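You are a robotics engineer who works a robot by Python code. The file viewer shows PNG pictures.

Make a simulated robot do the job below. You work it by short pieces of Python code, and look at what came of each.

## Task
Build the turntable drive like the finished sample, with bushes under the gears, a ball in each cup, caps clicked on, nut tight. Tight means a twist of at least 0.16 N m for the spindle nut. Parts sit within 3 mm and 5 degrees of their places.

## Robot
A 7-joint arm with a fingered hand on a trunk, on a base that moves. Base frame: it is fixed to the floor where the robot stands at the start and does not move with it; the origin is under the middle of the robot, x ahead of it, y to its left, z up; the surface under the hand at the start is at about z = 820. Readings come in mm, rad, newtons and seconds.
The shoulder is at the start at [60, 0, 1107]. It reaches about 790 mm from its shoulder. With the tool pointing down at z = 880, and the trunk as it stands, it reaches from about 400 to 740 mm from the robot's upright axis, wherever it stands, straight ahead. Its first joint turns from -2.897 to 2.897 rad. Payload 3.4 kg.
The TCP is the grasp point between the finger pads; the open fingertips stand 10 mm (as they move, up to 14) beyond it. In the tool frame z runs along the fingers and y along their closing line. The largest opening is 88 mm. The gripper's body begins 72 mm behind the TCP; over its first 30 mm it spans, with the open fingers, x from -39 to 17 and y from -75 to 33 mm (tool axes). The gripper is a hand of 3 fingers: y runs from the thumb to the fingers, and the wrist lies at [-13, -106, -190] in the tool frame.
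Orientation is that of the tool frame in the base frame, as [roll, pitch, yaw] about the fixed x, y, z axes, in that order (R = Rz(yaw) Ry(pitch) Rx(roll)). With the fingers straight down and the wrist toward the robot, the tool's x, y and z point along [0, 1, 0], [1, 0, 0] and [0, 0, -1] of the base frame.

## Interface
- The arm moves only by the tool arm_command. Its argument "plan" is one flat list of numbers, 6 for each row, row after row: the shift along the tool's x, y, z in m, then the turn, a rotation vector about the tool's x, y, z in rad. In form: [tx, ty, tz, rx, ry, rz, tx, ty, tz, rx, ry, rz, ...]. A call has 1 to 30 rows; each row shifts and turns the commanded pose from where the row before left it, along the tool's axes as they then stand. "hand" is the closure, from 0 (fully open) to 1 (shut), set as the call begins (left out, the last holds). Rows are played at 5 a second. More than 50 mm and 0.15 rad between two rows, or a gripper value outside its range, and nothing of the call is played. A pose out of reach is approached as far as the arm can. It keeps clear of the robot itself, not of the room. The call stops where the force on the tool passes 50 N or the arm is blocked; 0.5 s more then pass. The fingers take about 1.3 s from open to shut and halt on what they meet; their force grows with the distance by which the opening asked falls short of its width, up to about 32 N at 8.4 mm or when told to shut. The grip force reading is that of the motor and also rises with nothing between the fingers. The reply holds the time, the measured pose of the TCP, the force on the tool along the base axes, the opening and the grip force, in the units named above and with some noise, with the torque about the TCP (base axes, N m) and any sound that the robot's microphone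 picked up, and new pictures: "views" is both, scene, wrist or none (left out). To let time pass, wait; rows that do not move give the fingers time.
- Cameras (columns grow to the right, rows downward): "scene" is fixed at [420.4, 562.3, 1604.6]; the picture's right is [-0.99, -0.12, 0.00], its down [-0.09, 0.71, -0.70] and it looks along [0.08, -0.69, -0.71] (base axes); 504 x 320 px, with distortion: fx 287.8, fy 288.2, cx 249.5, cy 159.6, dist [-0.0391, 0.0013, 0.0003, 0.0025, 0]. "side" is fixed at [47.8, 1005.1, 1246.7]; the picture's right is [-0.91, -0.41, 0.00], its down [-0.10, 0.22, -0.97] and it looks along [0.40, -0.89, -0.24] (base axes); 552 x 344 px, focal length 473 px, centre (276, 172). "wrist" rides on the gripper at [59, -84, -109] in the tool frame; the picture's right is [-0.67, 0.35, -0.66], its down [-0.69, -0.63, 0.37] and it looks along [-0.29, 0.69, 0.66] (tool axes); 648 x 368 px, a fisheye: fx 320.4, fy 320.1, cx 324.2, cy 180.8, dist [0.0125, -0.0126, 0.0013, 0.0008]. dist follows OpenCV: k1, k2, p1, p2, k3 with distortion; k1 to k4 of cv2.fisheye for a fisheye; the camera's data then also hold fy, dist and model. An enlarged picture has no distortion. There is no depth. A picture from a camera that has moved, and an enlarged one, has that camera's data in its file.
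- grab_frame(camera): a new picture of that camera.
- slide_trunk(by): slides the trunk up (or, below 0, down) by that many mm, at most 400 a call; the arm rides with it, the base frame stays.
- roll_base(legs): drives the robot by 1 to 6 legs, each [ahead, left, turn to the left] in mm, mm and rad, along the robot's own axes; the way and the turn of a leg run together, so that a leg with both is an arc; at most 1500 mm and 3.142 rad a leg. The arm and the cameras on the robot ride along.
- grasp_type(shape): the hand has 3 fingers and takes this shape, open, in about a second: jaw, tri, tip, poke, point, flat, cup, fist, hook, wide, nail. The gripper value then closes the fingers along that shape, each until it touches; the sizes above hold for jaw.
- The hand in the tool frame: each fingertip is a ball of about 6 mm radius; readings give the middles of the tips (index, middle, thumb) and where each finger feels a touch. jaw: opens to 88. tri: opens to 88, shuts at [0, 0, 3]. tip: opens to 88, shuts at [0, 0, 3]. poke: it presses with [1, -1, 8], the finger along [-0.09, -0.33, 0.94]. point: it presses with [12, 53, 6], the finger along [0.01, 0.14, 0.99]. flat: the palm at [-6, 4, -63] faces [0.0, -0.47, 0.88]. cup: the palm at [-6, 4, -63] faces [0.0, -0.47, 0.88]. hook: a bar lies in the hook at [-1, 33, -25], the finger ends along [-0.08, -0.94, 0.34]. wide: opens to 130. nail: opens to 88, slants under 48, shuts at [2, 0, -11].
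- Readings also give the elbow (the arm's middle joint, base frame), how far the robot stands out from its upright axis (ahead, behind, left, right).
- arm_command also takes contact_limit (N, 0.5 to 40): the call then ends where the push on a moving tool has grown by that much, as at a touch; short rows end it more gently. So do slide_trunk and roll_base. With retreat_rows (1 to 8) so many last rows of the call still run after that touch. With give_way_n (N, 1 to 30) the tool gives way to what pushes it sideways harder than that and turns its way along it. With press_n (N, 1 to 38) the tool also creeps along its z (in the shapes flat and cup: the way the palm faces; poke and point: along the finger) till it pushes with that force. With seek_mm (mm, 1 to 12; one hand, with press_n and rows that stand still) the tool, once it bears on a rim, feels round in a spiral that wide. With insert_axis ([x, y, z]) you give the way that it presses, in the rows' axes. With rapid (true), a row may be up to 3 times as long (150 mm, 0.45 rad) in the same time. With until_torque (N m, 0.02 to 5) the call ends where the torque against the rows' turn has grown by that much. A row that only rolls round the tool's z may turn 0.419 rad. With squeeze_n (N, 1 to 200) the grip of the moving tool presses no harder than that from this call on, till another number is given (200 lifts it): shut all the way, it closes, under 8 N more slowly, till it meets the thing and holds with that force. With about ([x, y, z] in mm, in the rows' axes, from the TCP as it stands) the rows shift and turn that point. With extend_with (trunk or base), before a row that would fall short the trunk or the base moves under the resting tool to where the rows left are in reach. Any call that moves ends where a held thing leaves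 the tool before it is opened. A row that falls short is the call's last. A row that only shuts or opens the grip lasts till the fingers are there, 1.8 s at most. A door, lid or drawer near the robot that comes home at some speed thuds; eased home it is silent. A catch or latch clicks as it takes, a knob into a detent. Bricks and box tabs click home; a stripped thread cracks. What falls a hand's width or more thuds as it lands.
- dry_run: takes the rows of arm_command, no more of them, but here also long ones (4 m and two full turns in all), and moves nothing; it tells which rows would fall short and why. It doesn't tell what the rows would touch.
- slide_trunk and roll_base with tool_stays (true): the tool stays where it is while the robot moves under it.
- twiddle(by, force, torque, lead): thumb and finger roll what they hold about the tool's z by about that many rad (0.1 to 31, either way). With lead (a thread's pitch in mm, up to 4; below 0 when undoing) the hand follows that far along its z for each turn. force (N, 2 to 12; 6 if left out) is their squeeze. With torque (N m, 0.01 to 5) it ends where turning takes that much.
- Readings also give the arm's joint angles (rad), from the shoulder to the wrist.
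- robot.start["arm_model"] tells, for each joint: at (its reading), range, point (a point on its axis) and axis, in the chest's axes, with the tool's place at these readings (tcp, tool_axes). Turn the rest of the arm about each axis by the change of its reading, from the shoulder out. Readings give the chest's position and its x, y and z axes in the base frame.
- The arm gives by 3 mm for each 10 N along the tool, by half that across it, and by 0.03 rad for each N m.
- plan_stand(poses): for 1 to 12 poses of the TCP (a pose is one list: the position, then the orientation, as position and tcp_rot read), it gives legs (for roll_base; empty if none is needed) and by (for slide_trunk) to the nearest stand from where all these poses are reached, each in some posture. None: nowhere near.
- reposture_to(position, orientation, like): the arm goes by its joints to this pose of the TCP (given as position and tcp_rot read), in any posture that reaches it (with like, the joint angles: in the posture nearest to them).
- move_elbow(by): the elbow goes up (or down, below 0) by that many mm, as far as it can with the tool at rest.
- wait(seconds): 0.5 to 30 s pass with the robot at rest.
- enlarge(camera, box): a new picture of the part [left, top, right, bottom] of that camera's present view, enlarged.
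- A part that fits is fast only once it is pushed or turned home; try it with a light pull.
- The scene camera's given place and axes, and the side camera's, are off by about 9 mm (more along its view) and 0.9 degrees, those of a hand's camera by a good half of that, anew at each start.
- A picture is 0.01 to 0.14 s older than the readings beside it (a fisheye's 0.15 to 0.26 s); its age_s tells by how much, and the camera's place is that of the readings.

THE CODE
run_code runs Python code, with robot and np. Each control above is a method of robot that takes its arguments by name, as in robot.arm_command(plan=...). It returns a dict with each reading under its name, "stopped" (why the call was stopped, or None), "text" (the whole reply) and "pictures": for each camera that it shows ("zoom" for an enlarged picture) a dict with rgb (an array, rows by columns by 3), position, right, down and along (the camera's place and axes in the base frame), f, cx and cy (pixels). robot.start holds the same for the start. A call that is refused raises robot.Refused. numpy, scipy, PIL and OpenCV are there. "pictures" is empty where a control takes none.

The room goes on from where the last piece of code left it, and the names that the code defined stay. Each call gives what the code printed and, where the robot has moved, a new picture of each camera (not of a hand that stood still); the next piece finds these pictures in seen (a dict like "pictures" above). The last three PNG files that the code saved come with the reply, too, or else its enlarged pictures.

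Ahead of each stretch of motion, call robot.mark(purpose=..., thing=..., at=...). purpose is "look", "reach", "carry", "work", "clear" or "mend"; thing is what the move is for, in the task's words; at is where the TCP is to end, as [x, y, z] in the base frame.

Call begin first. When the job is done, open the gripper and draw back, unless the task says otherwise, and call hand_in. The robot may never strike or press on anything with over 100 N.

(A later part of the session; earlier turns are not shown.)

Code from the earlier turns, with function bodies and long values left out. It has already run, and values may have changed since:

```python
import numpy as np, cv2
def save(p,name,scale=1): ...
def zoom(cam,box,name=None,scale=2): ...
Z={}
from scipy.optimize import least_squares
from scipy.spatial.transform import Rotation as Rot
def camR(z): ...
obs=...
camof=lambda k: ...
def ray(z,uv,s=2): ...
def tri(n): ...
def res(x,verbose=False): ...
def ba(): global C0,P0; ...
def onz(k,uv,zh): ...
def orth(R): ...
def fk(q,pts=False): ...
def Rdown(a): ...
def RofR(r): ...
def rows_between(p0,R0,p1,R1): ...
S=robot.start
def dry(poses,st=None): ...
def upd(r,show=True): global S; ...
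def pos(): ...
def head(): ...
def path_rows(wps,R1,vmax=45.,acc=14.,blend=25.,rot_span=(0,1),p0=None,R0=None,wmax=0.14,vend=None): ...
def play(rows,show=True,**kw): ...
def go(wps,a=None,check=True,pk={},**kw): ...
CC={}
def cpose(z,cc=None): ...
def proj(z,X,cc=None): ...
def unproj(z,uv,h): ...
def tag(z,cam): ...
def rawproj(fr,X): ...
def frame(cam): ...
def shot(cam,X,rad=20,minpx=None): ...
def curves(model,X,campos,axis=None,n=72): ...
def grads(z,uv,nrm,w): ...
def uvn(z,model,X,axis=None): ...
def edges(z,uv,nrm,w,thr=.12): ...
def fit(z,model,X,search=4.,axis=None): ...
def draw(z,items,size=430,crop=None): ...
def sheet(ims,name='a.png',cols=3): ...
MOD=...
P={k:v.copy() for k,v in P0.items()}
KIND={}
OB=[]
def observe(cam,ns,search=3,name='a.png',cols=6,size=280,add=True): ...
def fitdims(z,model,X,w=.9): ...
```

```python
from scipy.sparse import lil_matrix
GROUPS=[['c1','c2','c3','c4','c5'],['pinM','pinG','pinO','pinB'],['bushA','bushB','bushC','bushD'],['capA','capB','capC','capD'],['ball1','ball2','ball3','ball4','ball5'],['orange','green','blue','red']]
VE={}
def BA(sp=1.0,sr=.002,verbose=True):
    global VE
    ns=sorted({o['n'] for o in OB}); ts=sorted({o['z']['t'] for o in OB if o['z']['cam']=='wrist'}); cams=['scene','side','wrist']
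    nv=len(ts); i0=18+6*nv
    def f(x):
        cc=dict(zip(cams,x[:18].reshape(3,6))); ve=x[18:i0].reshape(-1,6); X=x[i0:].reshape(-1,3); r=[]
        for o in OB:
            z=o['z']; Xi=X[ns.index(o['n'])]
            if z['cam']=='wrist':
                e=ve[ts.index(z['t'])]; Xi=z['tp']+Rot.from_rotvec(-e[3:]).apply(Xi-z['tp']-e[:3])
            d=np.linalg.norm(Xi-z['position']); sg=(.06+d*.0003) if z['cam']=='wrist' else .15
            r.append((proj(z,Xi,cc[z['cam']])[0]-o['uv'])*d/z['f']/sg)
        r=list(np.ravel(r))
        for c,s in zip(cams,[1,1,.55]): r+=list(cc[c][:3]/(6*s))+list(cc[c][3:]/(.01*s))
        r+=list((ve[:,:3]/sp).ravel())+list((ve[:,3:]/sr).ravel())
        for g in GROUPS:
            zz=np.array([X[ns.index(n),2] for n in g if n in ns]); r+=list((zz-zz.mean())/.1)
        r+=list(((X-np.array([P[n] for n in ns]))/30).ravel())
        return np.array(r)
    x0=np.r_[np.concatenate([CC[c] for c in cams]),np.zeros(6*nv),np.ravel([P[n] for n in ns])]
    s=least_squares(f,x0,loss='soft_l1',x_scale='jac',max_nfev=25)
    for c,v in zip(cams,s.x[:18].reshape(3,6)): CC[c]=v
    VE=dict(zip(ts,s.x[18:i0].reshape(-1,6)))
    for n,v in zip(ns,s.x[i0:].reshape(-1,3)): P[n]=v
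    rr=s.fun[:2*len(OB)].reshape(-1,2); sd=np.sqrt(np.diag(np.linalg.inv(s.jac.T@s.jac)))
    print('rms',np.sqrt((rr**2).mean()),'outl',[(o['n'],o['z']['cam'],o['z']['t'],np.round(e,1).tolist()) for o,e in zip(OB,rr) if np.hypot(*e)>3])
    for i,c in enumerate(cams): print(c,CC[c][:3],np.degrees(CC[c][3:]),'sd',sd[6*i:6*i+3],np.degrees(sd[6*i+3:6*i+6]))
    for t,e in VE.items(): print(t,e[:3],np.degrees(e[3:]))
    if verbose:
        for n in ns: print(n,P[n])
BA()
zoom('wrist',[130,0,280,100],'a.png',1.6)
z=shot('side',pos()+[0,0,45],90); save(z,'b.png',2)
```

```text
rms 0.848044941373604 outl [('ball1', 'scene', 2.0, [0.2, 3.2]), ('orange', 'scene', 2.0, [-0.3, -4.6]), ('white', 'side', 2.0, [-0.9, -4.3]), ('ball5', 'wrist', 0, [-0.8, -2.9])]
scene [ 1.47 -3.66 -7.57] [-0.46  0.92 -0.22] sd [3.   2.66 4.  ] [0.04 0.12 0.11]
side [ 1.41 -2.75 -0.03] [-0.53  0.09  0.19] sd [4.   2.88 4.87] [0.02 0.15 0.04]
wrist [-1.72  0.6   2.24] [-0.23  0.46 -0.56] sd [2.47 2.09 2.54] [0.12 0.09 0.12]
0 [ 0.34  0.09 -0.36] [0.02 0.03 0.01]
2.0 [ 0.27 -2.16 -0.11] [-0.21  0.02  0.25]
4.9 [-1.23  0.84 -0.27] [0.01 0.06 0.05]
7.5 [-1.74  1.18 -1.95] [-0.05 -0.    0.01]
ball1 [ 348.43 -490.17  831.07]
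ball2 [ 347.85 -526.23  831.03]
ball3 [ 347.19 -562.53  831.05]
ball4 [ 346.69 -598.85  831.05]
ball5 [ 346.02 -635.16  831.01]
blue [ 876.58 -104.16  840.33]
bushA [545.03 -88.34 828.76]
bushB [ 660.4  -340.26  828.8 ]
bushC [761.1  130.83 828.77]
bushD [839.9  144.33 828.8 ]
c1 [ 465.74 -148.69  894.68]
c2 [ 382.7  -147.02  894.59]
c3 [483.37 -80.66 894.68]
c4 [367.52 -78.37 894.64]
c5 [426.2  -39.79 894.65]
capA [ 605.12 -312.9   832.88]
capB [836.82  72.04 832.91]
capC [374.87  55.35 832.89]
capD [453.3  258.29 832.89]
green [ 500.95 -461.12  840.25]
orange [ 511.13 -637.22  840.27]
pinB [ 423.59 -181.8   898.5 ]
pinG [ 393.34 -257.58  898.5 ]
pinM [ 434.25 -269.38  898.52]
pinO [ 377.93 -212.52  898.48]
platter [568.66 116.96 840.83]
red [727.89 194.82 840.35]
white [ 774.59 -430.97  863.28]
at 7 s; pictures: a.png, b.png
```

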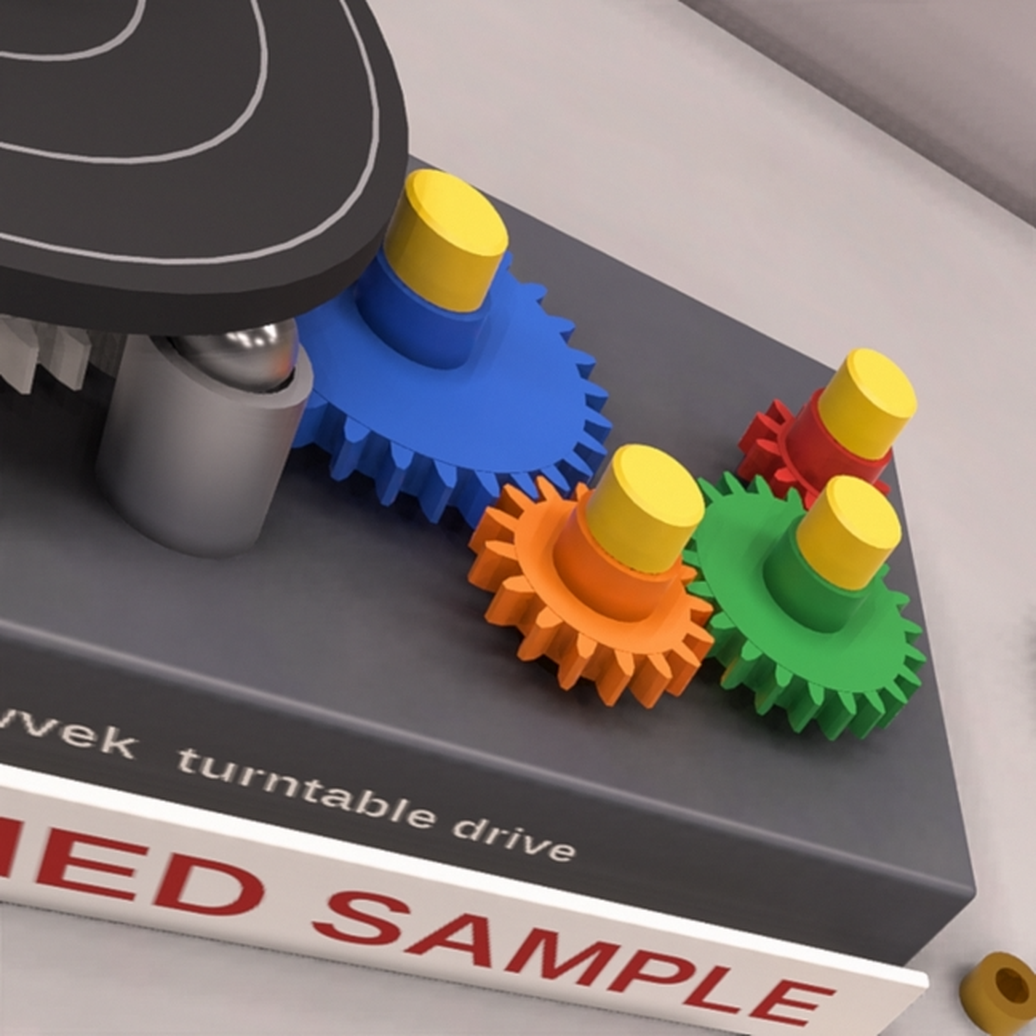

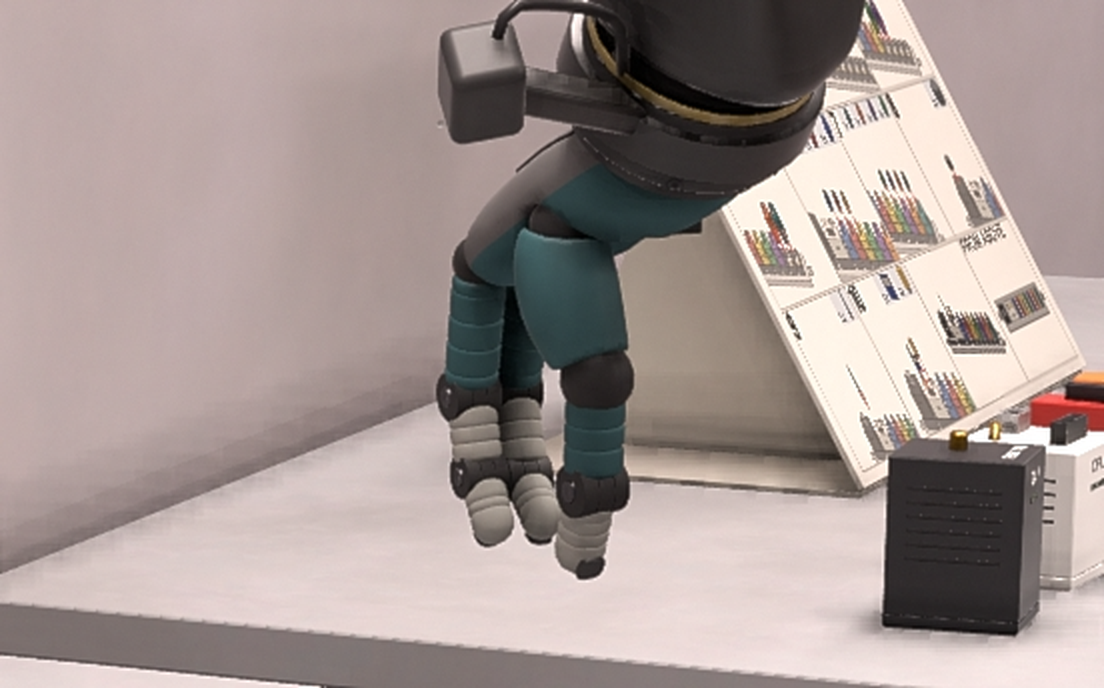

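```python
def tipsW(true=False):
    R=RofR(S); T=pos()+np.array(S['fingertips'])@R.T
    return T
ims=[]
for cam in ('wrist','side','scene'):
    for i,T in enumerate(tipsW()):
        z=shot(cam,T,14); X,inf=fit(z,[('b',6.2)],T,4); print(cam,i,X-T,inf['frac'],inf['rms']); ims.append(draw(z,[([('b',6.2)],X),np.array([T])],crop=(T,16)))
sheet(ims)
```

```text
wrist 0 [2.29 2.95 0.  ] 0.4166666666666667 0.05480195397059637
wrist 1 [1.82 3.33 0.  ] 0.5972222222222222 0.07174044449373952
wrist 2 [-1.68  0.    0.  ] 0.5416666666666666 0.12286667574358813
side 0 [-1.52  7.72  0.  ] 0.6805555555555556 0.20348793242821198
side 1 [-1.98 11.62  0.  ] 0.4305555555555556 0.10641801519626314
side 2 [2.41 0.37 0.  ] 0.3888888888888889 0.23067162199277752
scene 0 [0.6  2.01 0.  ] 0.4444444444444444 0.220685479857858
scene 1 [-0.02  5.47  0.  ] 0.7222222222222222 0.11901912024795999
scene 2 [-1.6  -6.28  0.  ] 0.4583333333333333 0.17945314651129152
at 7 s; pictures: a.png
```

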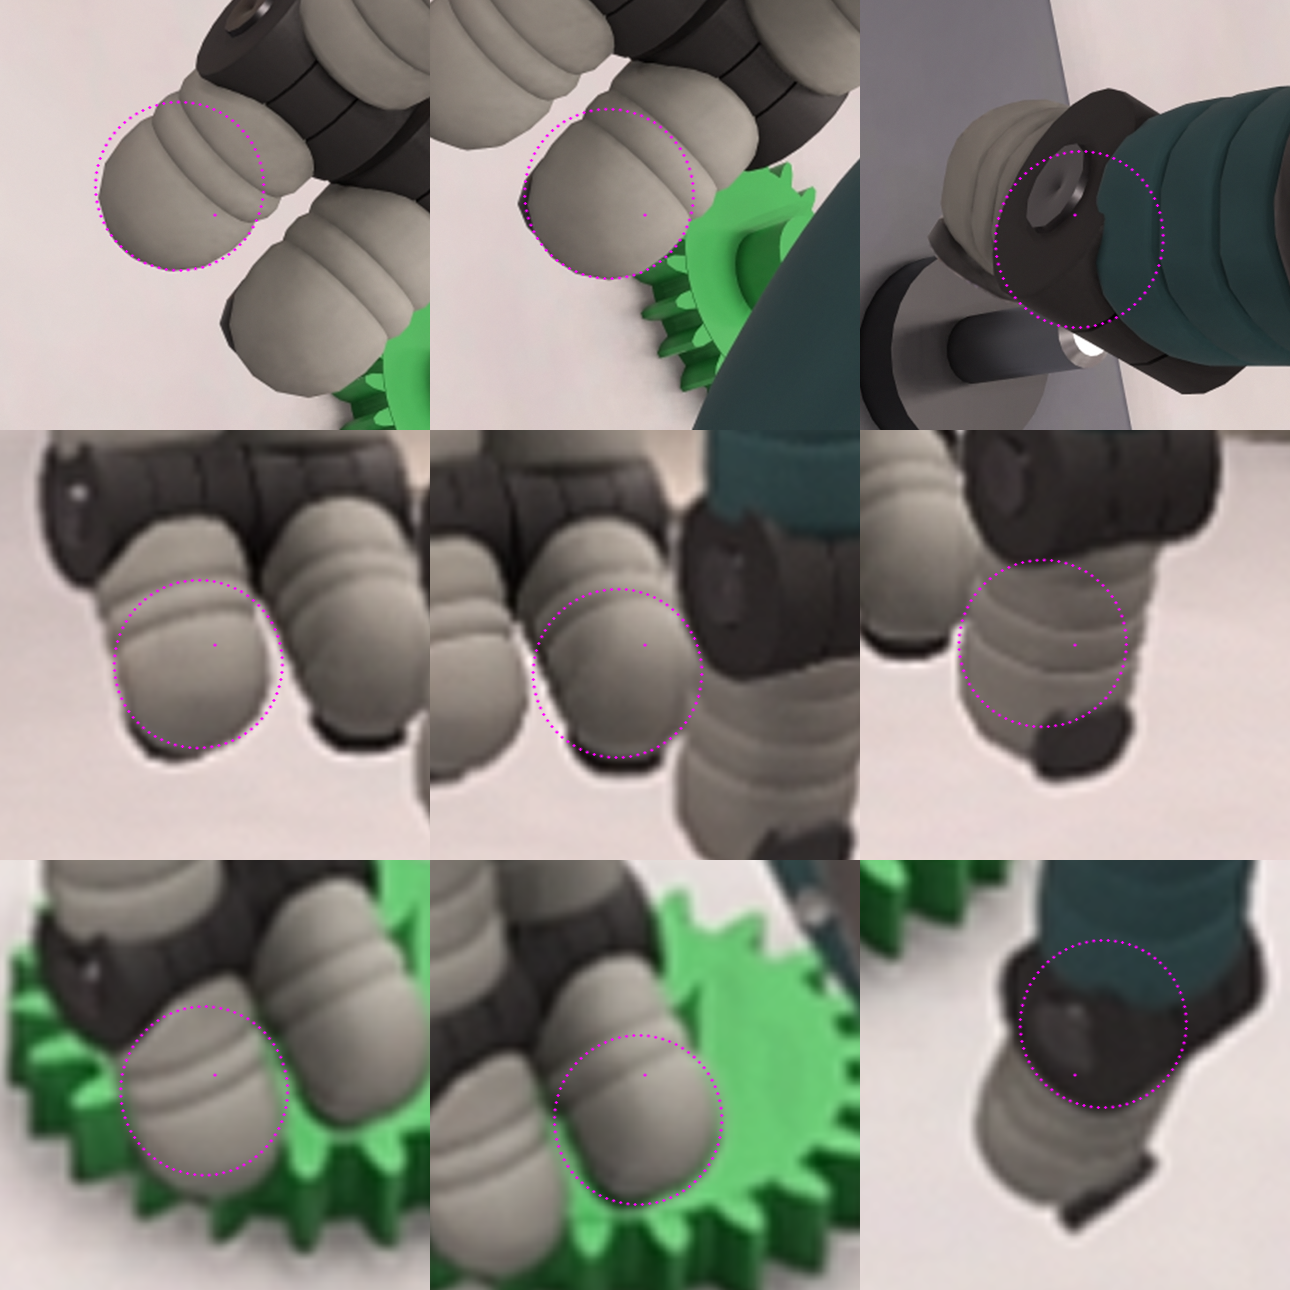

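```python
TOB=[]
man={('wrist',0):(179,192),('wrist',1):(178,198),('side',0):(194,243),('side',1):(195,250),('side',2):(183,260),('scene',0):(205,262),('scene',1):(214,268),('scene',2):(202,262)}
for (cam,i),uv in man.items():
    T=tipsW()[i]; z=shot(cam,T,14); p,R=cpose(z); c=proj(z,T)[0]; h=16*z['f']/((T-p)@R[:,2])
    TOB.append(dict(X=T,uv=c+(np.array(uv)-215)/215*h,z={a:b for a,b in z.items() if a not in('rgb','g')},sg=.5))
def BA(sp=1.5,sr=.003,verbose=True):
    global VE
    ns=sorted({o['n'] for o in OB}); ts=sorted({o['z']['t'] for o in OB if o['z']['cam']=='wrist'}); cams=['scene','side','wrist']
    nv=len(ts); i0=18+6*nv
    def f(x):
        cc=dict(zip(cams,x[:18].reshape(3,6))); ve=x[18:i0].reshape(-1,6); X=x[i0:].reshape(-1,3); r=[]
        Rc={c:Rot.from_rotvec(cc[c][3:]).as_matrix() for c in cams}; Re=Rot.from_rotvec(ve[:,3:]).as_matrix()
        def pr(z,Xi):
            q=((Xi-z['position'])@z['R']-cc[z['cam']][:3])@Rc[z['cam']]; return np.array([z['f']*q[0]/q[2]+z['cx'],z['f']*q[1]/q[2]+z['cy']]),q[2]
        for o in OB:
            z=o['z']; Xi=X[ns.index(o['n'])]
            if z['cam']=='wrist':
                k=ts.index(z['t']); Xi=z['tp']+(Xi-z['tp']-ve[k,:3])@Re[k]
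            uv,d=pr(z,Xi); sg=(.06+d*.0003) if z['cam']=='wrist' else .15
            r.append((uv-o['uv'])*d/z['f']/sg)
        for o in TOB:
            z=o['z']; Xi=o['X']
            if z['cam']!='wrist':
                k=ts.index(z['t']); Xi=z['tp']+ve[k,:3]+Re[k]@(Xi-z['tp'])
            uv,d=pr(z,Xi); r.append((uv-o['uv'])*d/z['f']/o['sg'])
        r=list(np.ravel(r))
        for c,s in zip(cams,[1,1,.55]): r+=list(cc[c][:3]/(6*s))+list(cc[c][3:]/(.01*s))
        r+=list((ve[:,:3]/sp).ravel())+list((ve[:,3:]/sr).ravel())
        for g in GROUPS:
            zz=np.array([X[ns.index(n),2] for n in g if n in ns]); r+=list((zz-zz.mean())/.1)
        r+=list(((X-np.array([P[n] for n in ns]))/30).ravel())
        return np.array(r)
    x0=np.r_[np.concatenate([CC[c] for c in cams]),np.ravel([VE.get(t,np.zeros(6)) for t in ts]),np.ravel([P[n] for n in ns])]
    s=least_squares(f,x0,loss='soft_l1',x_scale='jac',max_nfev=25)
    for c,v in zip(cams,s.x[:18].reshape(3,6)): CC[c]=v
    VE.update(dict(zip(ts,s.x[18:i0].reshape(-1,6))))
    for n,v in zip(ns,s.x[i0:].reshape(-1,3)): P[n]=v
    rr=s.fun[:2*len(OB)].reshape(-1,2); sd=np.sqrt(np.diag(np.linalg.inv(s.jac.T@s.jac)))
    print('rms',np.sqrt((rr**2).mean()),'outl',[(o['n'],o['z']['cam'],o['z']['t'],np.round(e,1).tolist()) for o,e in zip(OB,rr) if np.hypot(*e)>3])
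    for i,c in enumerate(cams): print(c,CC[c][:3],np.degrees(CC[c][3:]),'sd',sd[6*i:6*i+3],np.degrees(sd[6*i+3:6*i+6]))
    for t in ts: print(t,VE[t][:3],np.degrees(VE[t][3:]))
    if verbose:
        for n in ns: print(n,P[n])
BA(verbose=False)
print(P['bushA'],P['pinO'])
e=VE[S['t']][:3]; a=-1.1
tgt=P['bushA']-e-Rdown(a)@np.array([-1.5,0,0])
go([[tgt[0]-5,tgt[1]-8,960],[tgt[0],tgt[1],925],[tgt[0],tgt[1],858]],a=a,pk=dict(blend=50,rot_span=(0,.7)))
observe('wrist',['pinM','pinG','pinO','pinB','c1','c2','c3','bushA','bushB','capA','white','green','orange','platter'],5,'a.png',cols=6,size=240);
```

```text
rms 0.4024955757007689 outl []
scene [-2.23 -8.09 -8.36] [-0.55  1.18 -0.39] sd [2.64 1.34 3.26] [0.03 0.11 0.12]
side [ 2.6  -5.28 -0.27] [-0.57  0.12  0.15] sd [3.81 1.12 4.25] [0.02 0.15 0.04]
wrist [1.21 2.9  3.48] [-0.19  0.28 -0.59] sd [0.45 0.48 1.  ] [0.13 0.11 0.14]
0 [ 0.05 -0.09 -0.08] [ 0.03 -0.06 -0.  ]
2.0 [ 0.61 -0.42 -0.21] [-0.1   0.03  0.02]
4.9 [-0.5   0.62  0.24] [-0.01  0.02  0.  ]
7.5 [-0.08  0.18 -0.83] [ 0.    0.03 -0.08]
[544.33 -91.31 829.67] [ 377.18 -215.97  899.71]
t=9.7 p=[546.6, -89.1, 857.5] a=-1.102 tilt=[0.11 0.16] F=[-0.4, 0.3, 0.5] T=[0.02, -0.01, 0.01] gap=31.4 gf=0.0 tips=[[5.3, 21.7, 3.3], [-8.9, 22.1, 2.8], [0.1, -23.1, 2.9]] trunk=[-580.0, 10.0] | joints allow a turn about the tool's z of: [0.524, -0.873]
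wrist pinM [-0.3  -1.06  0.  ] frac 0.00 rms 9.00 BAD
wrist pinG [5.32 9.84 0.  ] frac 0.00 rms 9.00 BAD
wrist pinO [ 8.09 13.32  0.  ] frac 0.22 rms 0.04 BAD
wrist pinB [ 5.32 11.35  0.  ] frac 0.41 rms 0.04 BAD
wrist c1 [0.83 4.86 0.  ] frac 0.71 rms 0.07 
wrist c3 [-0.29  3.31  0.  ] frac 0.60 rms 0.08 
wrist bushA [-1.81  1.92  0.  ] frac 0.79 rms 0.04 
wrist bushB [-2.86  4.77  0.  ] frac 0.42 rms 0.04 BAD
wrist capA [-2.55  4.62  0.  ] frac 0.47 rms 0.05 BAD
wrist green [-1.59 17.85  0.  ] frac 0.19 rms 0.09 BAD
wrist orange [ -0.48 -24.84   0.  ] frac 0.00 rms 9.00 BAD
at 10 s; pictures: scene, wrist, side, a.png
```

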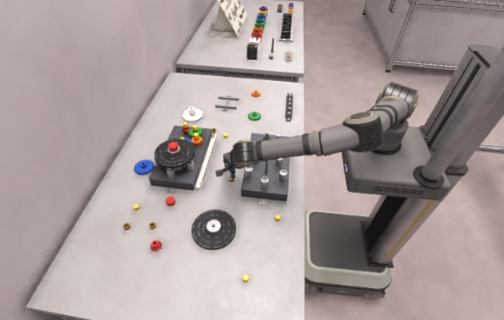

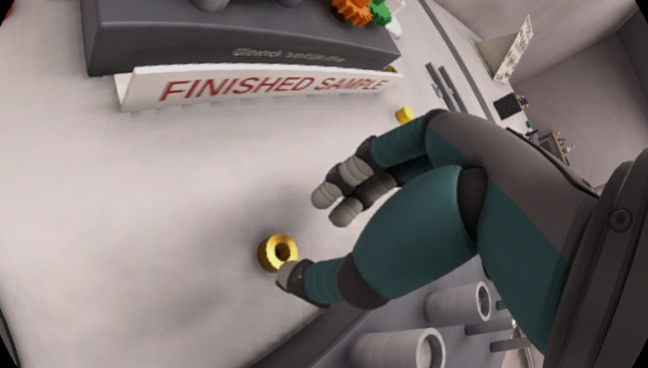

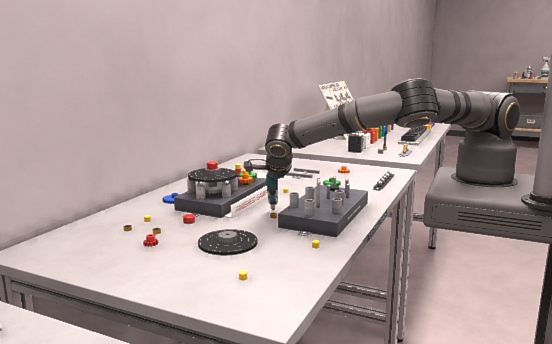

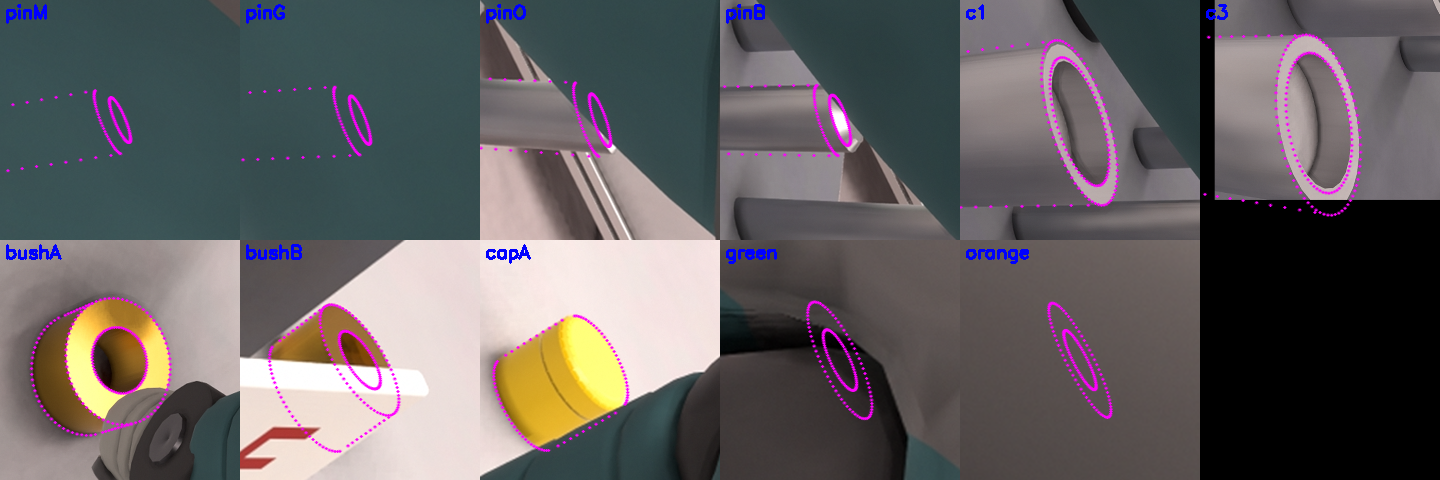

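```python
def addob(cam,n,search=5):
    z=shot(cam,P[n],18); X,inf=fit(z,MOD[KIND[n]],P[n],search)
    OB.append(dict(n=n,uv=proj(z,X)[0],z={k:v for k,v in z.items() if k not in('rgb','g')})); return X
addob('wrist','capA'); addob('wrist','bushB')
BA(verbose=False); print(P['bushA'],P['pinO'],S['joint angles'],S['elbow'])
ims=[]
e=VE[S['t']]
for cam in ('wrist','side','scene'):
    for i,T in enumerate(tipsW()):
        if cam!='wrist': T=T+e[:3]
        z=shot(cam,T,14); ims.append(draw(z,[([('b',6.0)],T)],crop=(T,16),size=330))
sheet(ims)
```

```text
rms 0.5140177733728434 outl [('c1', 'wrist', 9.7, [0.5, 3.6])]
scene [-1.07 -7.44 -8.46] [-0.54  1.14 -0.43] sd [2.55 1.19 2.98] [0.03 0.11 0.11]
side [ 4.14 -4.84 -0.77] [-0.57  0.07  0.13] sd [3.72 1.05 3.82] [0.02 0.14 0.04]
wrist [1.17 2.86 3.29] [-0.19  0.27 -0.65] sd [0.43 0.47 1.  ] [0.12 0.1  0.13]
0 [-0.17 -0.15 -0.35] [ 0.06 -0.07  0.01]
2.0 [ 0.6  -0.47 -0.39] [-0.08  0.02  0.03]
4.9 [-0.83  0.7  -0.05] [ 0.01 -0.    0.01]
7.5 [-0.57  0.41 -1.14] [-0.01  0.01 -0.07]
9.7 [ 1.41 -0.39  1.41] [-0.01  0.1  -0.04]
[543.69 -90.92 829.43] [ 376.67 -215.75  899.47] [2.072, -1.358, 2.042, 1.243, 0.518, 0.972, 1.375] [193.4, -18.5, 1146.7]
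at 10 s; pictures: a.png
```

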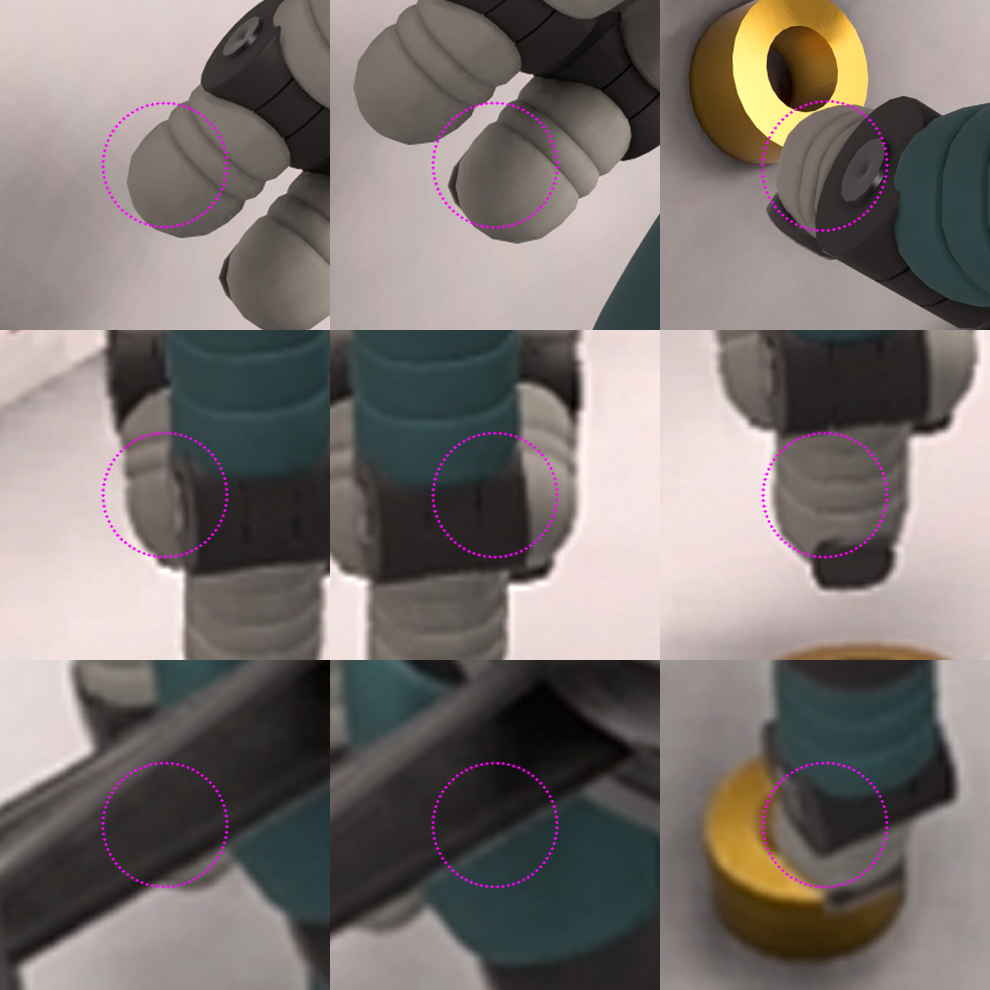

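```python
seenT=set()
for o in OB:
    z=o['z']
    if z['cam']=='wrist':
        key=(z['t'],tuple(z['position']))
        if key in seenT: continue
        seenT.add(key); print(z['t'],z['position'],z['tR'].T@(z['position']-z['tp']),np.degrees(Rot.from_matrix(z['tR'].T@z['R']).as_rotvec()))
for i in range(4):
    r=robot.grab_frame(camera='wrist'); print({k:v for k,v in r.items() if k not in('pictures','text')},r['pictures']['wrist']['position'])
print(r['text'])
r=robot.enlarge(camera='wrist',box=[250,150,400,300]); print(r['text'],r['pictures']['zoom']['position'])
print(seen['wrist']['position'])
```

```text
2.0 [ 159.1 -570.7 1209.2] [  61.32  -83.61 -108.73] [-41.59  46.88 130.89]
0 [ 179.2 -341.6 1209.1] [  59.72  -83.62 -108.65] [-41.6   46.76 130.82]
4.9 [ 352.6 -249.2 1128.4] [  58.38  -84.2  -108.57] [-41.51  46.85 130.82]
7.5 [ 453.7  -98.3 1120.3] [  61.01  -85.4  -108.6 ] [-41.45  46.88 130.87]
9.7 [560.5  13.  967.4] [  58.88  -84.97 -109.59] [-41.6   46.87 130.76]
{'stopped': None, 'taken': ''} [560.5  13.  967.4]
{'stopped': None, 'taken': ''} [560.5  13.  967.4]
{'stopped': None, 'taken': ''} [560.5  13.  967.4]
{'stopped': None, 'taken': ''} [560.5  13.  967.4]
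taken
4.05 times; it has an f, cx and cy of its own [560.5  13.  967.4]
[560.5  13.  967.4]
at 10 s; pictures: 235_zoom.png
```

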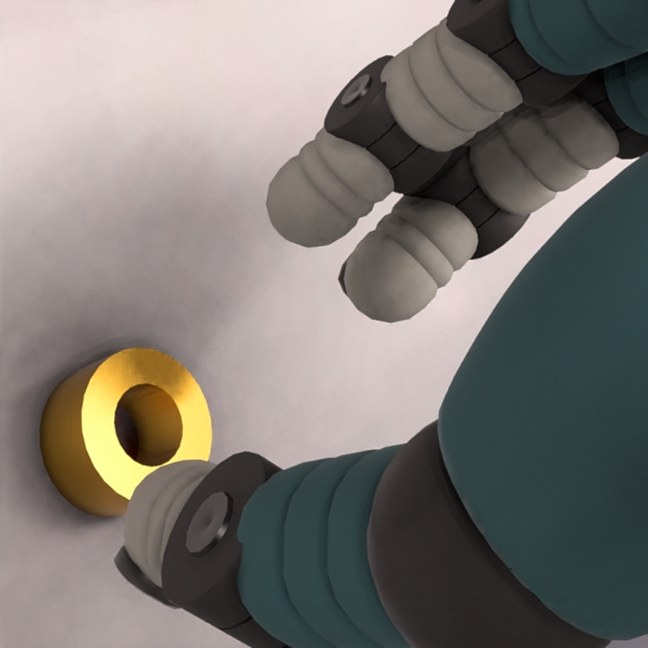

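```python
for i in range(5):
    r=upd(robot.wait(seconds=0.5),False); fr=frame('wrist')
    z=shot('wrist',P['bushA'],18); X,inf=fit(z,MOD['bush'],P['bushA'],4)
    pc,Rc=cpose(z)
    print(r['position'],r['tcp_rot'],'cam',fr['position'],np.round(fr['along'],4).tolist(),'bush in cam',(X-pc)@Rc,r['joint angles'],r['chest position'],r['wrist_force'],r['torque'])
save(z,'a.png',.3)
```

```text
[546.5, -89.1, 857.8] [-3.14, -0.003, 0.469] cam [560.3  13.  967.7] [0.0615, -0.7467, -0.6623] bush in cam [-20.37  37.17 165.18] [2.07, -1.356, 2.042, 1.244, 0.518, 0.97, 1.375] [-20.3, -229.6, 1105.2] [0.5, -0.7, -0.5] [0.01, -0.02, -0.01]
[546.6, -89.1, 857.3] [-3.14, -0.003, 0.469] cam [560.4  13.1 967.1] [0.0615, -0.7468, -0.6622] bush in cam [-20.    37.03 164.74] [2.07, -1.358, 2.042, 1.244, 0.518, 0.97, 1.375] [-20.3, -229.5, 1105.2] [-0.3, 0.4, -0.1] [0.04, 0.01, 0.0]
[546.6, -89.1, 857.3] [-3.14, -0.003, 0.469] cam [560.4  13.1 967.1] [0.0615, -0.7468, -0.6622] bush in cam [-20.03  37.04 164.71] [2.07, -1.358, 2.042, 1.244, 0.518, 0.97, 1.375] [-20.3, -229.5, 1105.2] [-0.5, 0.5, -0.2] [-0.02, -0.01, -0.02]
[546.6, -89.0, 857.3] [-3.14, -0.003, 0.469] cam [560.4  13.1 967.1] [0.0615, -0.7468, -0.6622] bush in cam [-20.01  37.01 164.74] [2.07, -1.358, 2.042, 1.244, 0.518, 0.97, 1.375] [-20.3, -229.5, 1105.2] [-0.2, 0.0, -0.2] [0.0, 0.0, 0.01]
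[546.6, -89.0, 857.3] [-3.14, -0.003, 0.469] cam [560.4  13.1 967.2] [0.0616, -0.7468, -0.6622] bush in cam [-20.03  37.05 164.85] [2.07, -1.358, 2.042, 1.244, 0.518, 0.97, 1.375] [-20.3, -229.5, 1105.2] [-0.2, 0.4, -0.2] [-0.01, -0.01, -0.01]
at 12 s; pictures: scene, wrist, side, a.png
```

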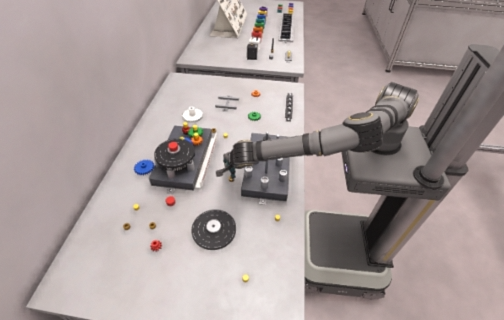

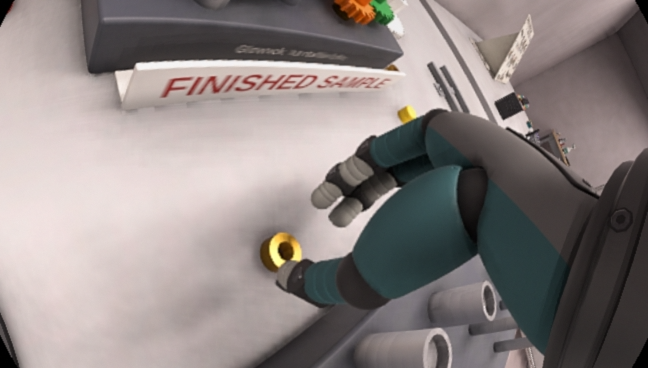

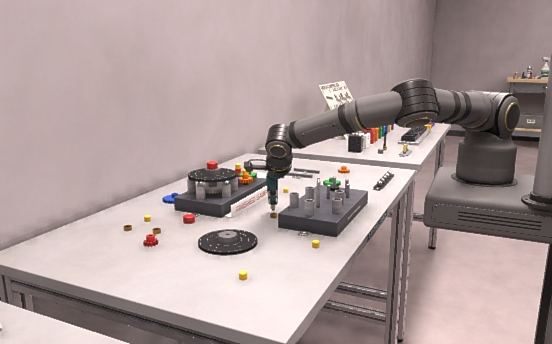

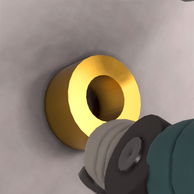

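```python
MNT=np.array([59.,-84,-109])
def camtcp(z): return z['position']-z['tR']@MNT
OB[:]=[o for o in OB if not(o['z']['cam']=='wrist' and o['z']['t']==9.7)]
for o in TOB:
    if o['z']['cam']=='wrist':
        z=o['z']; o['X']=o['X']-z['tp']+camtcp(z); o['sg']=.3
TOB[:]=[o for o in TOB if o['z']['cam']=='wrist']
for n in ('bushA','capA','bushB','c1','c3','pinB'): addob('wrist',n)
fr=frame('wrist'); tc=camtcp(fr); print(tc,pos())
BA(verbose=False); print(P['bushA'],P['pinO'])
ims=[]; e=VE[S['t']]
for cam in ('wrist','side','scene'):
    for i,T in enumerate(tipsW()):
        T=T-pos()+tc
        if cam!='wrist': T=T+e[:3]
        z=shot(cam,T,14); ims.append(draw(z,[([('b',6.0)],T)],crop=(T,16),size=330))
sheet(ims)
```

```text
[545.95 -88.19 857.89] [546.6 -89.  857.3]
rms 2.22712045187157 outl [('c1', 'wrist', 12.2, [-6.5, -1.8]), ('pinB', 'wrist', 12.2, [31.3, 0.5])]
scene [-2.84 -7.44 -7.23] [-0.57  1.21 -0.38] sd [2.46 1.14 3.66] [0.03 0.11 0.11]
side [ 1.77 -4.94  0.98] [-0.58  0.14  0.15] sd [3.62 1.33 4.29] [0.02 0.14 0.04]
wrist [-0.64  1.92  3.71] [-0.24  0.33 -0.59] sd [0.39 0.51 2.18] [0.13 0.11 0.13]
0 [ 0.42 -0.2   0.03] [ 0.07 -0.05  0.02]
2.0 [ 0.88  0.03 -0.16] [-0.06  0.03  0.04]
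4.9 [-1.17  0.5   0.52] [0.03 0.01 0.03]
7.5 [-1.4   0.04 -0.59] [ 0.06 -0.01 -0.05]
12.2 [ 0.71 -0.29 -0.47] [-0.13  0.46 -0.06]
[544.21 -90.26 829.49] [ 377.3  -214.66  899.47]
at 12 s; pictures: a.png
```

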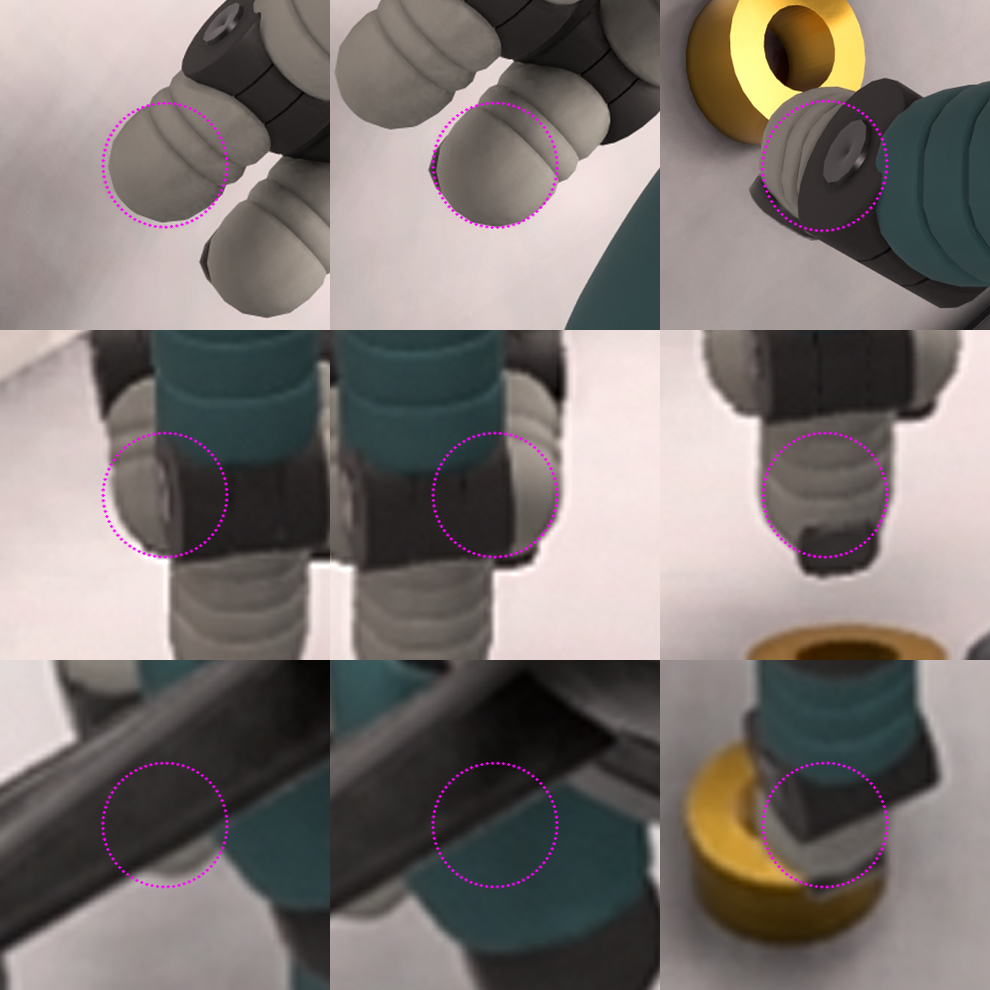

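```python
OB[:]=[o for o in OB if not(o['z']['cam']=='wrist' and o['z']['t']==12.2)]
VE.pop(12.2)
out=observe('wrist',['bushA','capA','bushB','c1','c3'],3,'a.png',cols=5,size=300,add=False)
for n in out: addob('wrist',n,3)
BA(verbose=True)
```

```text
wrist bushA [-0.55  0.26  0.  ] frac 0.82 rms 0.04 
wrist capA [-0.15 -1.31  0.  ] frac 0.63 rms 0.03 
wrist bushB [ 0.28 -1.76  0.  ] frac 0.38 rms 0.02 BAD
wrist c1 [-1.36 -0.58  0.  ] frac 0.90 rms 0.05 
wrist c3 [-1.15  0.17  0.  ] frac 0.77 rms 0.04 
rms 0.39154034360686013 outl []
scene [-2.74 -7.18 -7.52] [-0.56  1.19 -0.37] sd [2.42 1.16 3.67] [0.03 0.11 0.11]
side [ 1.65 -4.7   0.63] [-0.57  0.14  0.15] sd [3.6  1.35 4.32] [0.02 0.14 0.04]
wrist [-0.54  1.98  3.77] [-0.22  0.29 -0.57] sd [0.37 0.5  2.18] [0.12 0.1  0.13]
0 [ 0.4  -0.08  0.08] [ 0.02 -0.07  0.01]
2.0 [ 0.89 -0.08 -0.08] [-0.1   0.02  0.03]
4.9 [-1.11  0.66  0.55] [-0.02  0.01  0.01]
7.5 [-1.27  0.29 -0.54] [ 0.    0.01 -0.06]
12.2 [ 0.65 -0.68 -0.69] [ 0.03  0.04 -0.  ]
ball1 [ 347.3  -490.05  834.2 ]
ball2 [ 346.67 -525.7   834.14]
ball3 [ 345.91 -561.67  834.18]
ball4 [ 345.33 -597.65  834.2 ]
ball5 [ 344.6  -633.52  834.17]
blue [ 874.67 -104.25  841.59]
bushA [544.39 -90.17 829.46]
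bushB [ 659.2  -341.43  829.46]
bushC [760.42 129.41 829.45]
bushD [839.04 142.98 829.47]
c1 [ 465.12 -150.73  895.46]
c2 [ 382.2  -149.2   895.43]
c3 [482.84 -82.77 895.43]
c4 [367.08 -80.65 895.45]
c5 [425.64 -41.88 895.45]
capA [ 604.06 -314.21  833.67]
capB [835.73  70.96 833.72]
capC [374.44  53.28 833.69]
capD [453.04 256.55 833.69]
green [ 499.73 -461.53  841.63]
orange [ 509.43 -636.57  841.57]
pinB [ 423.01 -183.84  899.35]
pinG [ 392.81 -259.43  899.38]
pinM [ 433.61 -271.14  899.39]
pinO [ 377.44 -214.56  899.39]
platter [568.22 115.3  841.53]
red [727.16 193.61 841.57]
white [ 773.21 -431.89  863.56]
at 12 s; pictures: a.png
```

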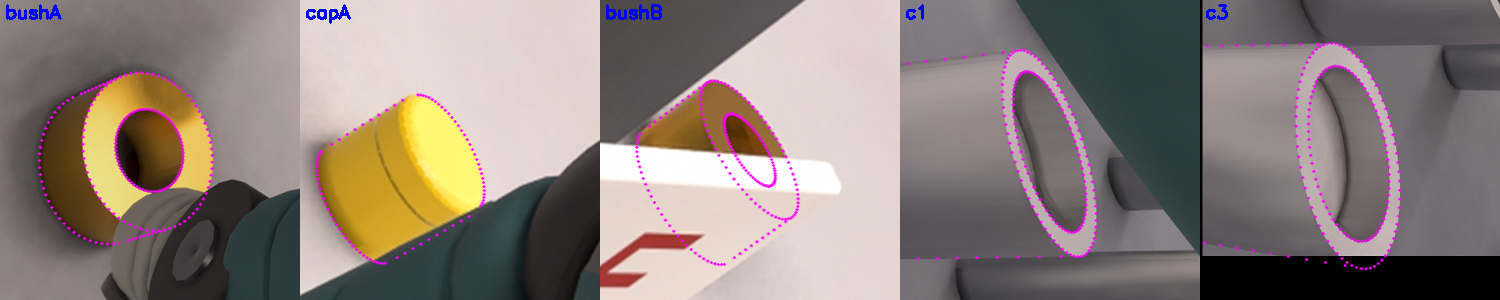

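```python
E=VE[S['t']][:3].copy()   # true minus camera-derived TCP
ZERO=[0.]*6
def tcp(): return camtcp(frame('wrist'))+E
def mv(wps,a=None,settle=2,check=True,pk={},**kw):
    """waypoints in the true (calibrated) frame"""
    R1=Rdown(head() if a is None else a) if np.ndim(a)<2 else a
    rows=path_rows(wps,R1,p0=tcp(),**pk)+[ZERO]*settle
    if check:
        t=robot.dry_run(plan=[float(v) for row in rows[:30] for v in row])['text']
        if not t.startswith('every row'): raise RuntimeError(t)
    return play(rows,**kw)
def dz(d,step=2.,settle=0,dxy=(0,0),**kw):
    v=np.array([dxy[0],dxy[1],d],float); n=max(1,int(np.ceil(np.linalg.norm(v)/step)))
    return play([list(RofR(S).T@v/n/1000)+[0,0,0]]*n+[ZERO]*settle,**kw)
a=-1.1; g=P['bushA']-Rdown(a)@np.array([-1.5,0,0]); print(tcp(),g)
mv([[g[0],g[1],848],[g[0],g[1],834]],a=a,settle=0,pk=dict(acc=8,blend=5))
print(tcp())
dz(-6,step=1.,contact_limit=1.5); print(tcp())
z=shot('wrist',P['bushA'],28); save(z,'a.png'); z=shot('side',P['bushA'],28); save(z,'b.png')
```

```text
[546.6  -88.87 857.2 ] [545.73 -89.49 829.46]
t=13.4 p=[546.8, -90.7, 834.9] a=-1.102 tilt=[0.14 0.1 ] F=[0.5, -0.1, -0.7] T=[0.01, -0.05, 0.0] gap=31.4 gf=0.0 tips=[[5.3, 21.7, 3.3], [-8.9, 22.1, 2.8], [0.1, -23.1, 2.9]] trunk=[-580.0, 10.0] | joints allow a turn about the tool's z of: [0.524, -0.873]
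[546.36 -90.09 833.2 ]
t=15.3 p=[546.6, -90.3, 829.8] a=-1.102 tilt=[0.11 0.16] F=[-0.3, 0.7, 0.9] T=[0.0, 0.01, 0.01] gap=31.9 gf=0.2 tips=[[5.3, 21.7, 3.3], [-8.9, 22.1, 2.8], [0.1, -23.1, 2.9]] trunk=[-579.0, 11.0] | touch: [-, -, [2.7, -25.3, 9.9]] ; joints allow a turn about the tool's z of: [0.524, -0.873] ; stopped in row 6: the force on the tool changed by as much as was asked; the commanded pose now lies on the row's line, as far along as the tool got
STOPPED stopped in row 6: the force on the tool changed by as much as was asked; the commanded pose now lies on the row's line, as far along as the tool got
[546.9  -89.87 828.6 ]
at 15 s; pictures: scene, wrist, side, a.png, b.png
```

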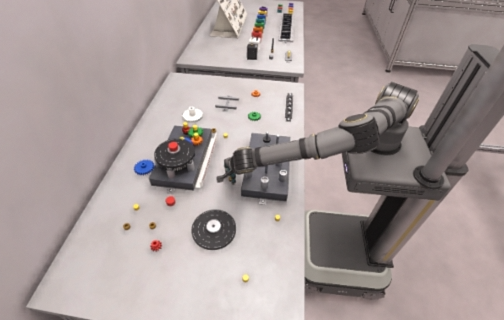

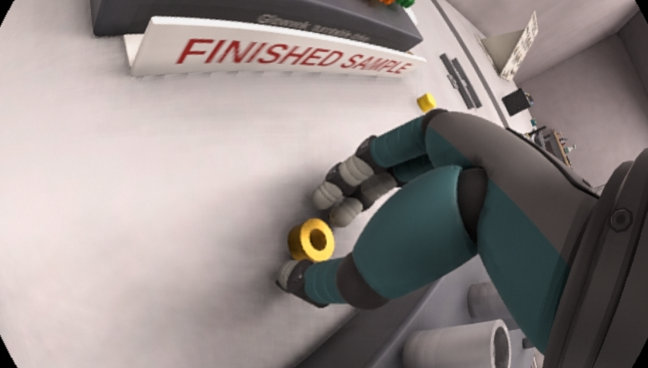

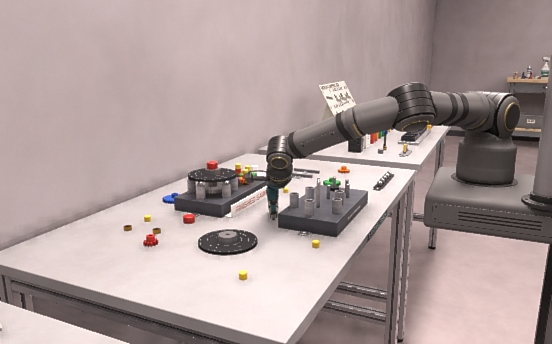

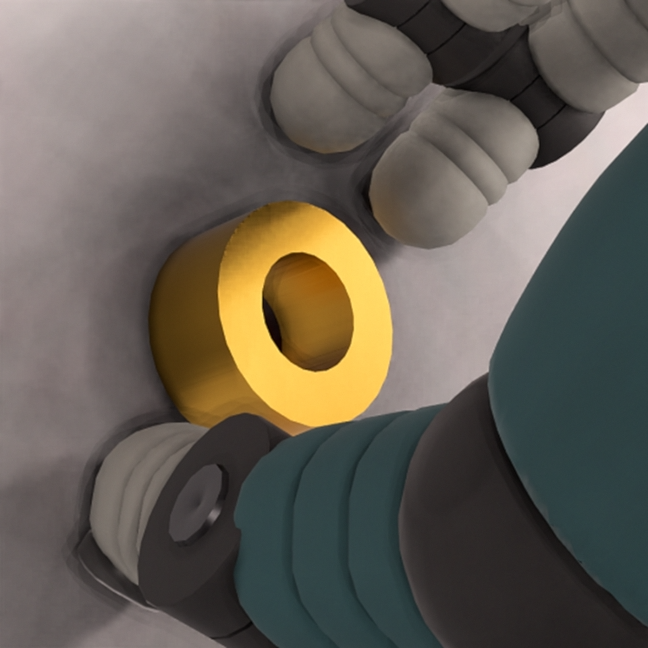

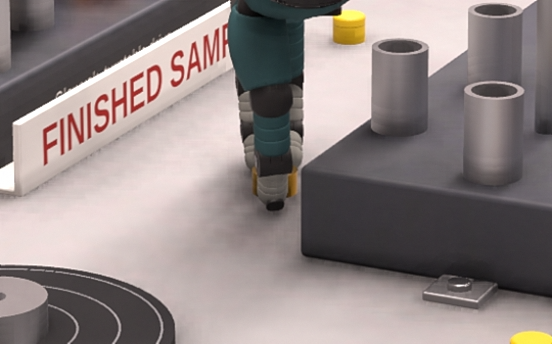

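```python
def fit3d(z,model,X,axis=(0,0,1.),search=3,sz=3.,st=.1,mask=None):
    """full position and tilt of a round part from its edges (frame of the picture's camera data)"""
    axis=np.array(axis,float); X0=np.array(X,float); X,inf=fit(z,model,X,search,axis); p,R=cpose(z); ppm=z['f']/((X-p)@R[:,2])
    x=np.r_[X,axis[:2]/axis[2]]; ax=lambda x:np.r_[x[3:5],1]/np.linalg.norm(np.r_[x[3:5],1]); a0=x[3:].copy()
    for wm in (.8,.5,.35):
        uv,nrm,I=uvn(z,model,x[:3],ax(x)); off,ok=edges(z,uv,nrm,max(2,wm*ppm),.1); tg=uv+nrm*off[:,None]
        def f(x):
            u,n_,_=uvn(z,model,x[:3],ax(x)); return np.r_[((u-tg)*n_).sum(1)[ok]/ppm/.06,(x[2]-X0[2])/sz,(x[3:]-a0)/st]
        def loss(s):
            r=np.array([np.log1p(s),1/(1+s),-1/(1+s)**2]); r[0,-3:]=s[-3:]; r[1,-3:]=1; r[2,-3:]=0; return r
        s=least_squares(f,x,loss=loss,x_scale=[1,1,1,.01,.01]); x=s.x
    return x[:3],ax(x),dict(frac=ok.mean(),rms=np.median(abs(s.fun))*.06)
def totool(z,X): return z['tR'].T@(X-camtcp(z))
def fromtool(z,x): return camtcp(z)+z['tR']@x
def inhand(kind,x0,name=None,**kw):
    fr=frame('wrist'); X0=fromtool(fr,np.array(x0,float)); z=shot('wrist',X0,24)
    X,ax,inf=fit3d(z,MOD[kind],X0,axis=-fr['tR'][:,2],**kw); x=totool(z,X); at=z['tR'].T@ax
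    print('in hand',x,'tilt(deg, tool x,y)',np.degrees(at[:2]),'frac %.2f rms %.3f'%(inf['frac'],inf['rms']))
    im=draw(z,[(MOD[kind],X,ax)],size=520,crop=(X,26 if kind in('plat','nut','hex') else 20))
    if name: sheet([im],name,1)
    return x,at,im
x,at,im0=inhand('bush',[-1.5,0,0])
play([[0,0,-.0004,0,0,0]]+[ZERO]*4,hand=1.0,squeeze_n=10)
x,at,im1=inhand('bush',x); sheet([im0,im1],'a.png',2)
```

```text
in hand [-1.15 -0.68  0.43] tilt(deg, tool x,y) [ 0.24 -0.42] frac 0.89 rms 0.020
t=16.9 p=[544.4, -90.7, 830.3] a=-1.102 tilt=[0.04 0.05] F=[1.0, -0.4, 0.4] T=[-0.01, -0.03, 0.01] gap=12.4 gf=7.7 tips=[[7.0, 12.5, 3.8], [-9.0, 11.6, 2.8], [-0.4, -12.6, 2.2]] trunk=[-579.0, 11.0] | mean force: [0.08, 0.02, 0.18] ; touch: [[3.6, 8.9, 3.5], [-5.8, 9.8, 4.0], [0.1, -8.6, 2.0]] ; joints allow a turn about the tool's z of: [0.524, -0.873]
in hand [-0.96  1.53  0.5 ] tilt(deg, tool x,y) [1.17 1.57] frac 0.61 rms 0.019
at 17 s; pictures: scene, wrist, side, a.png
```

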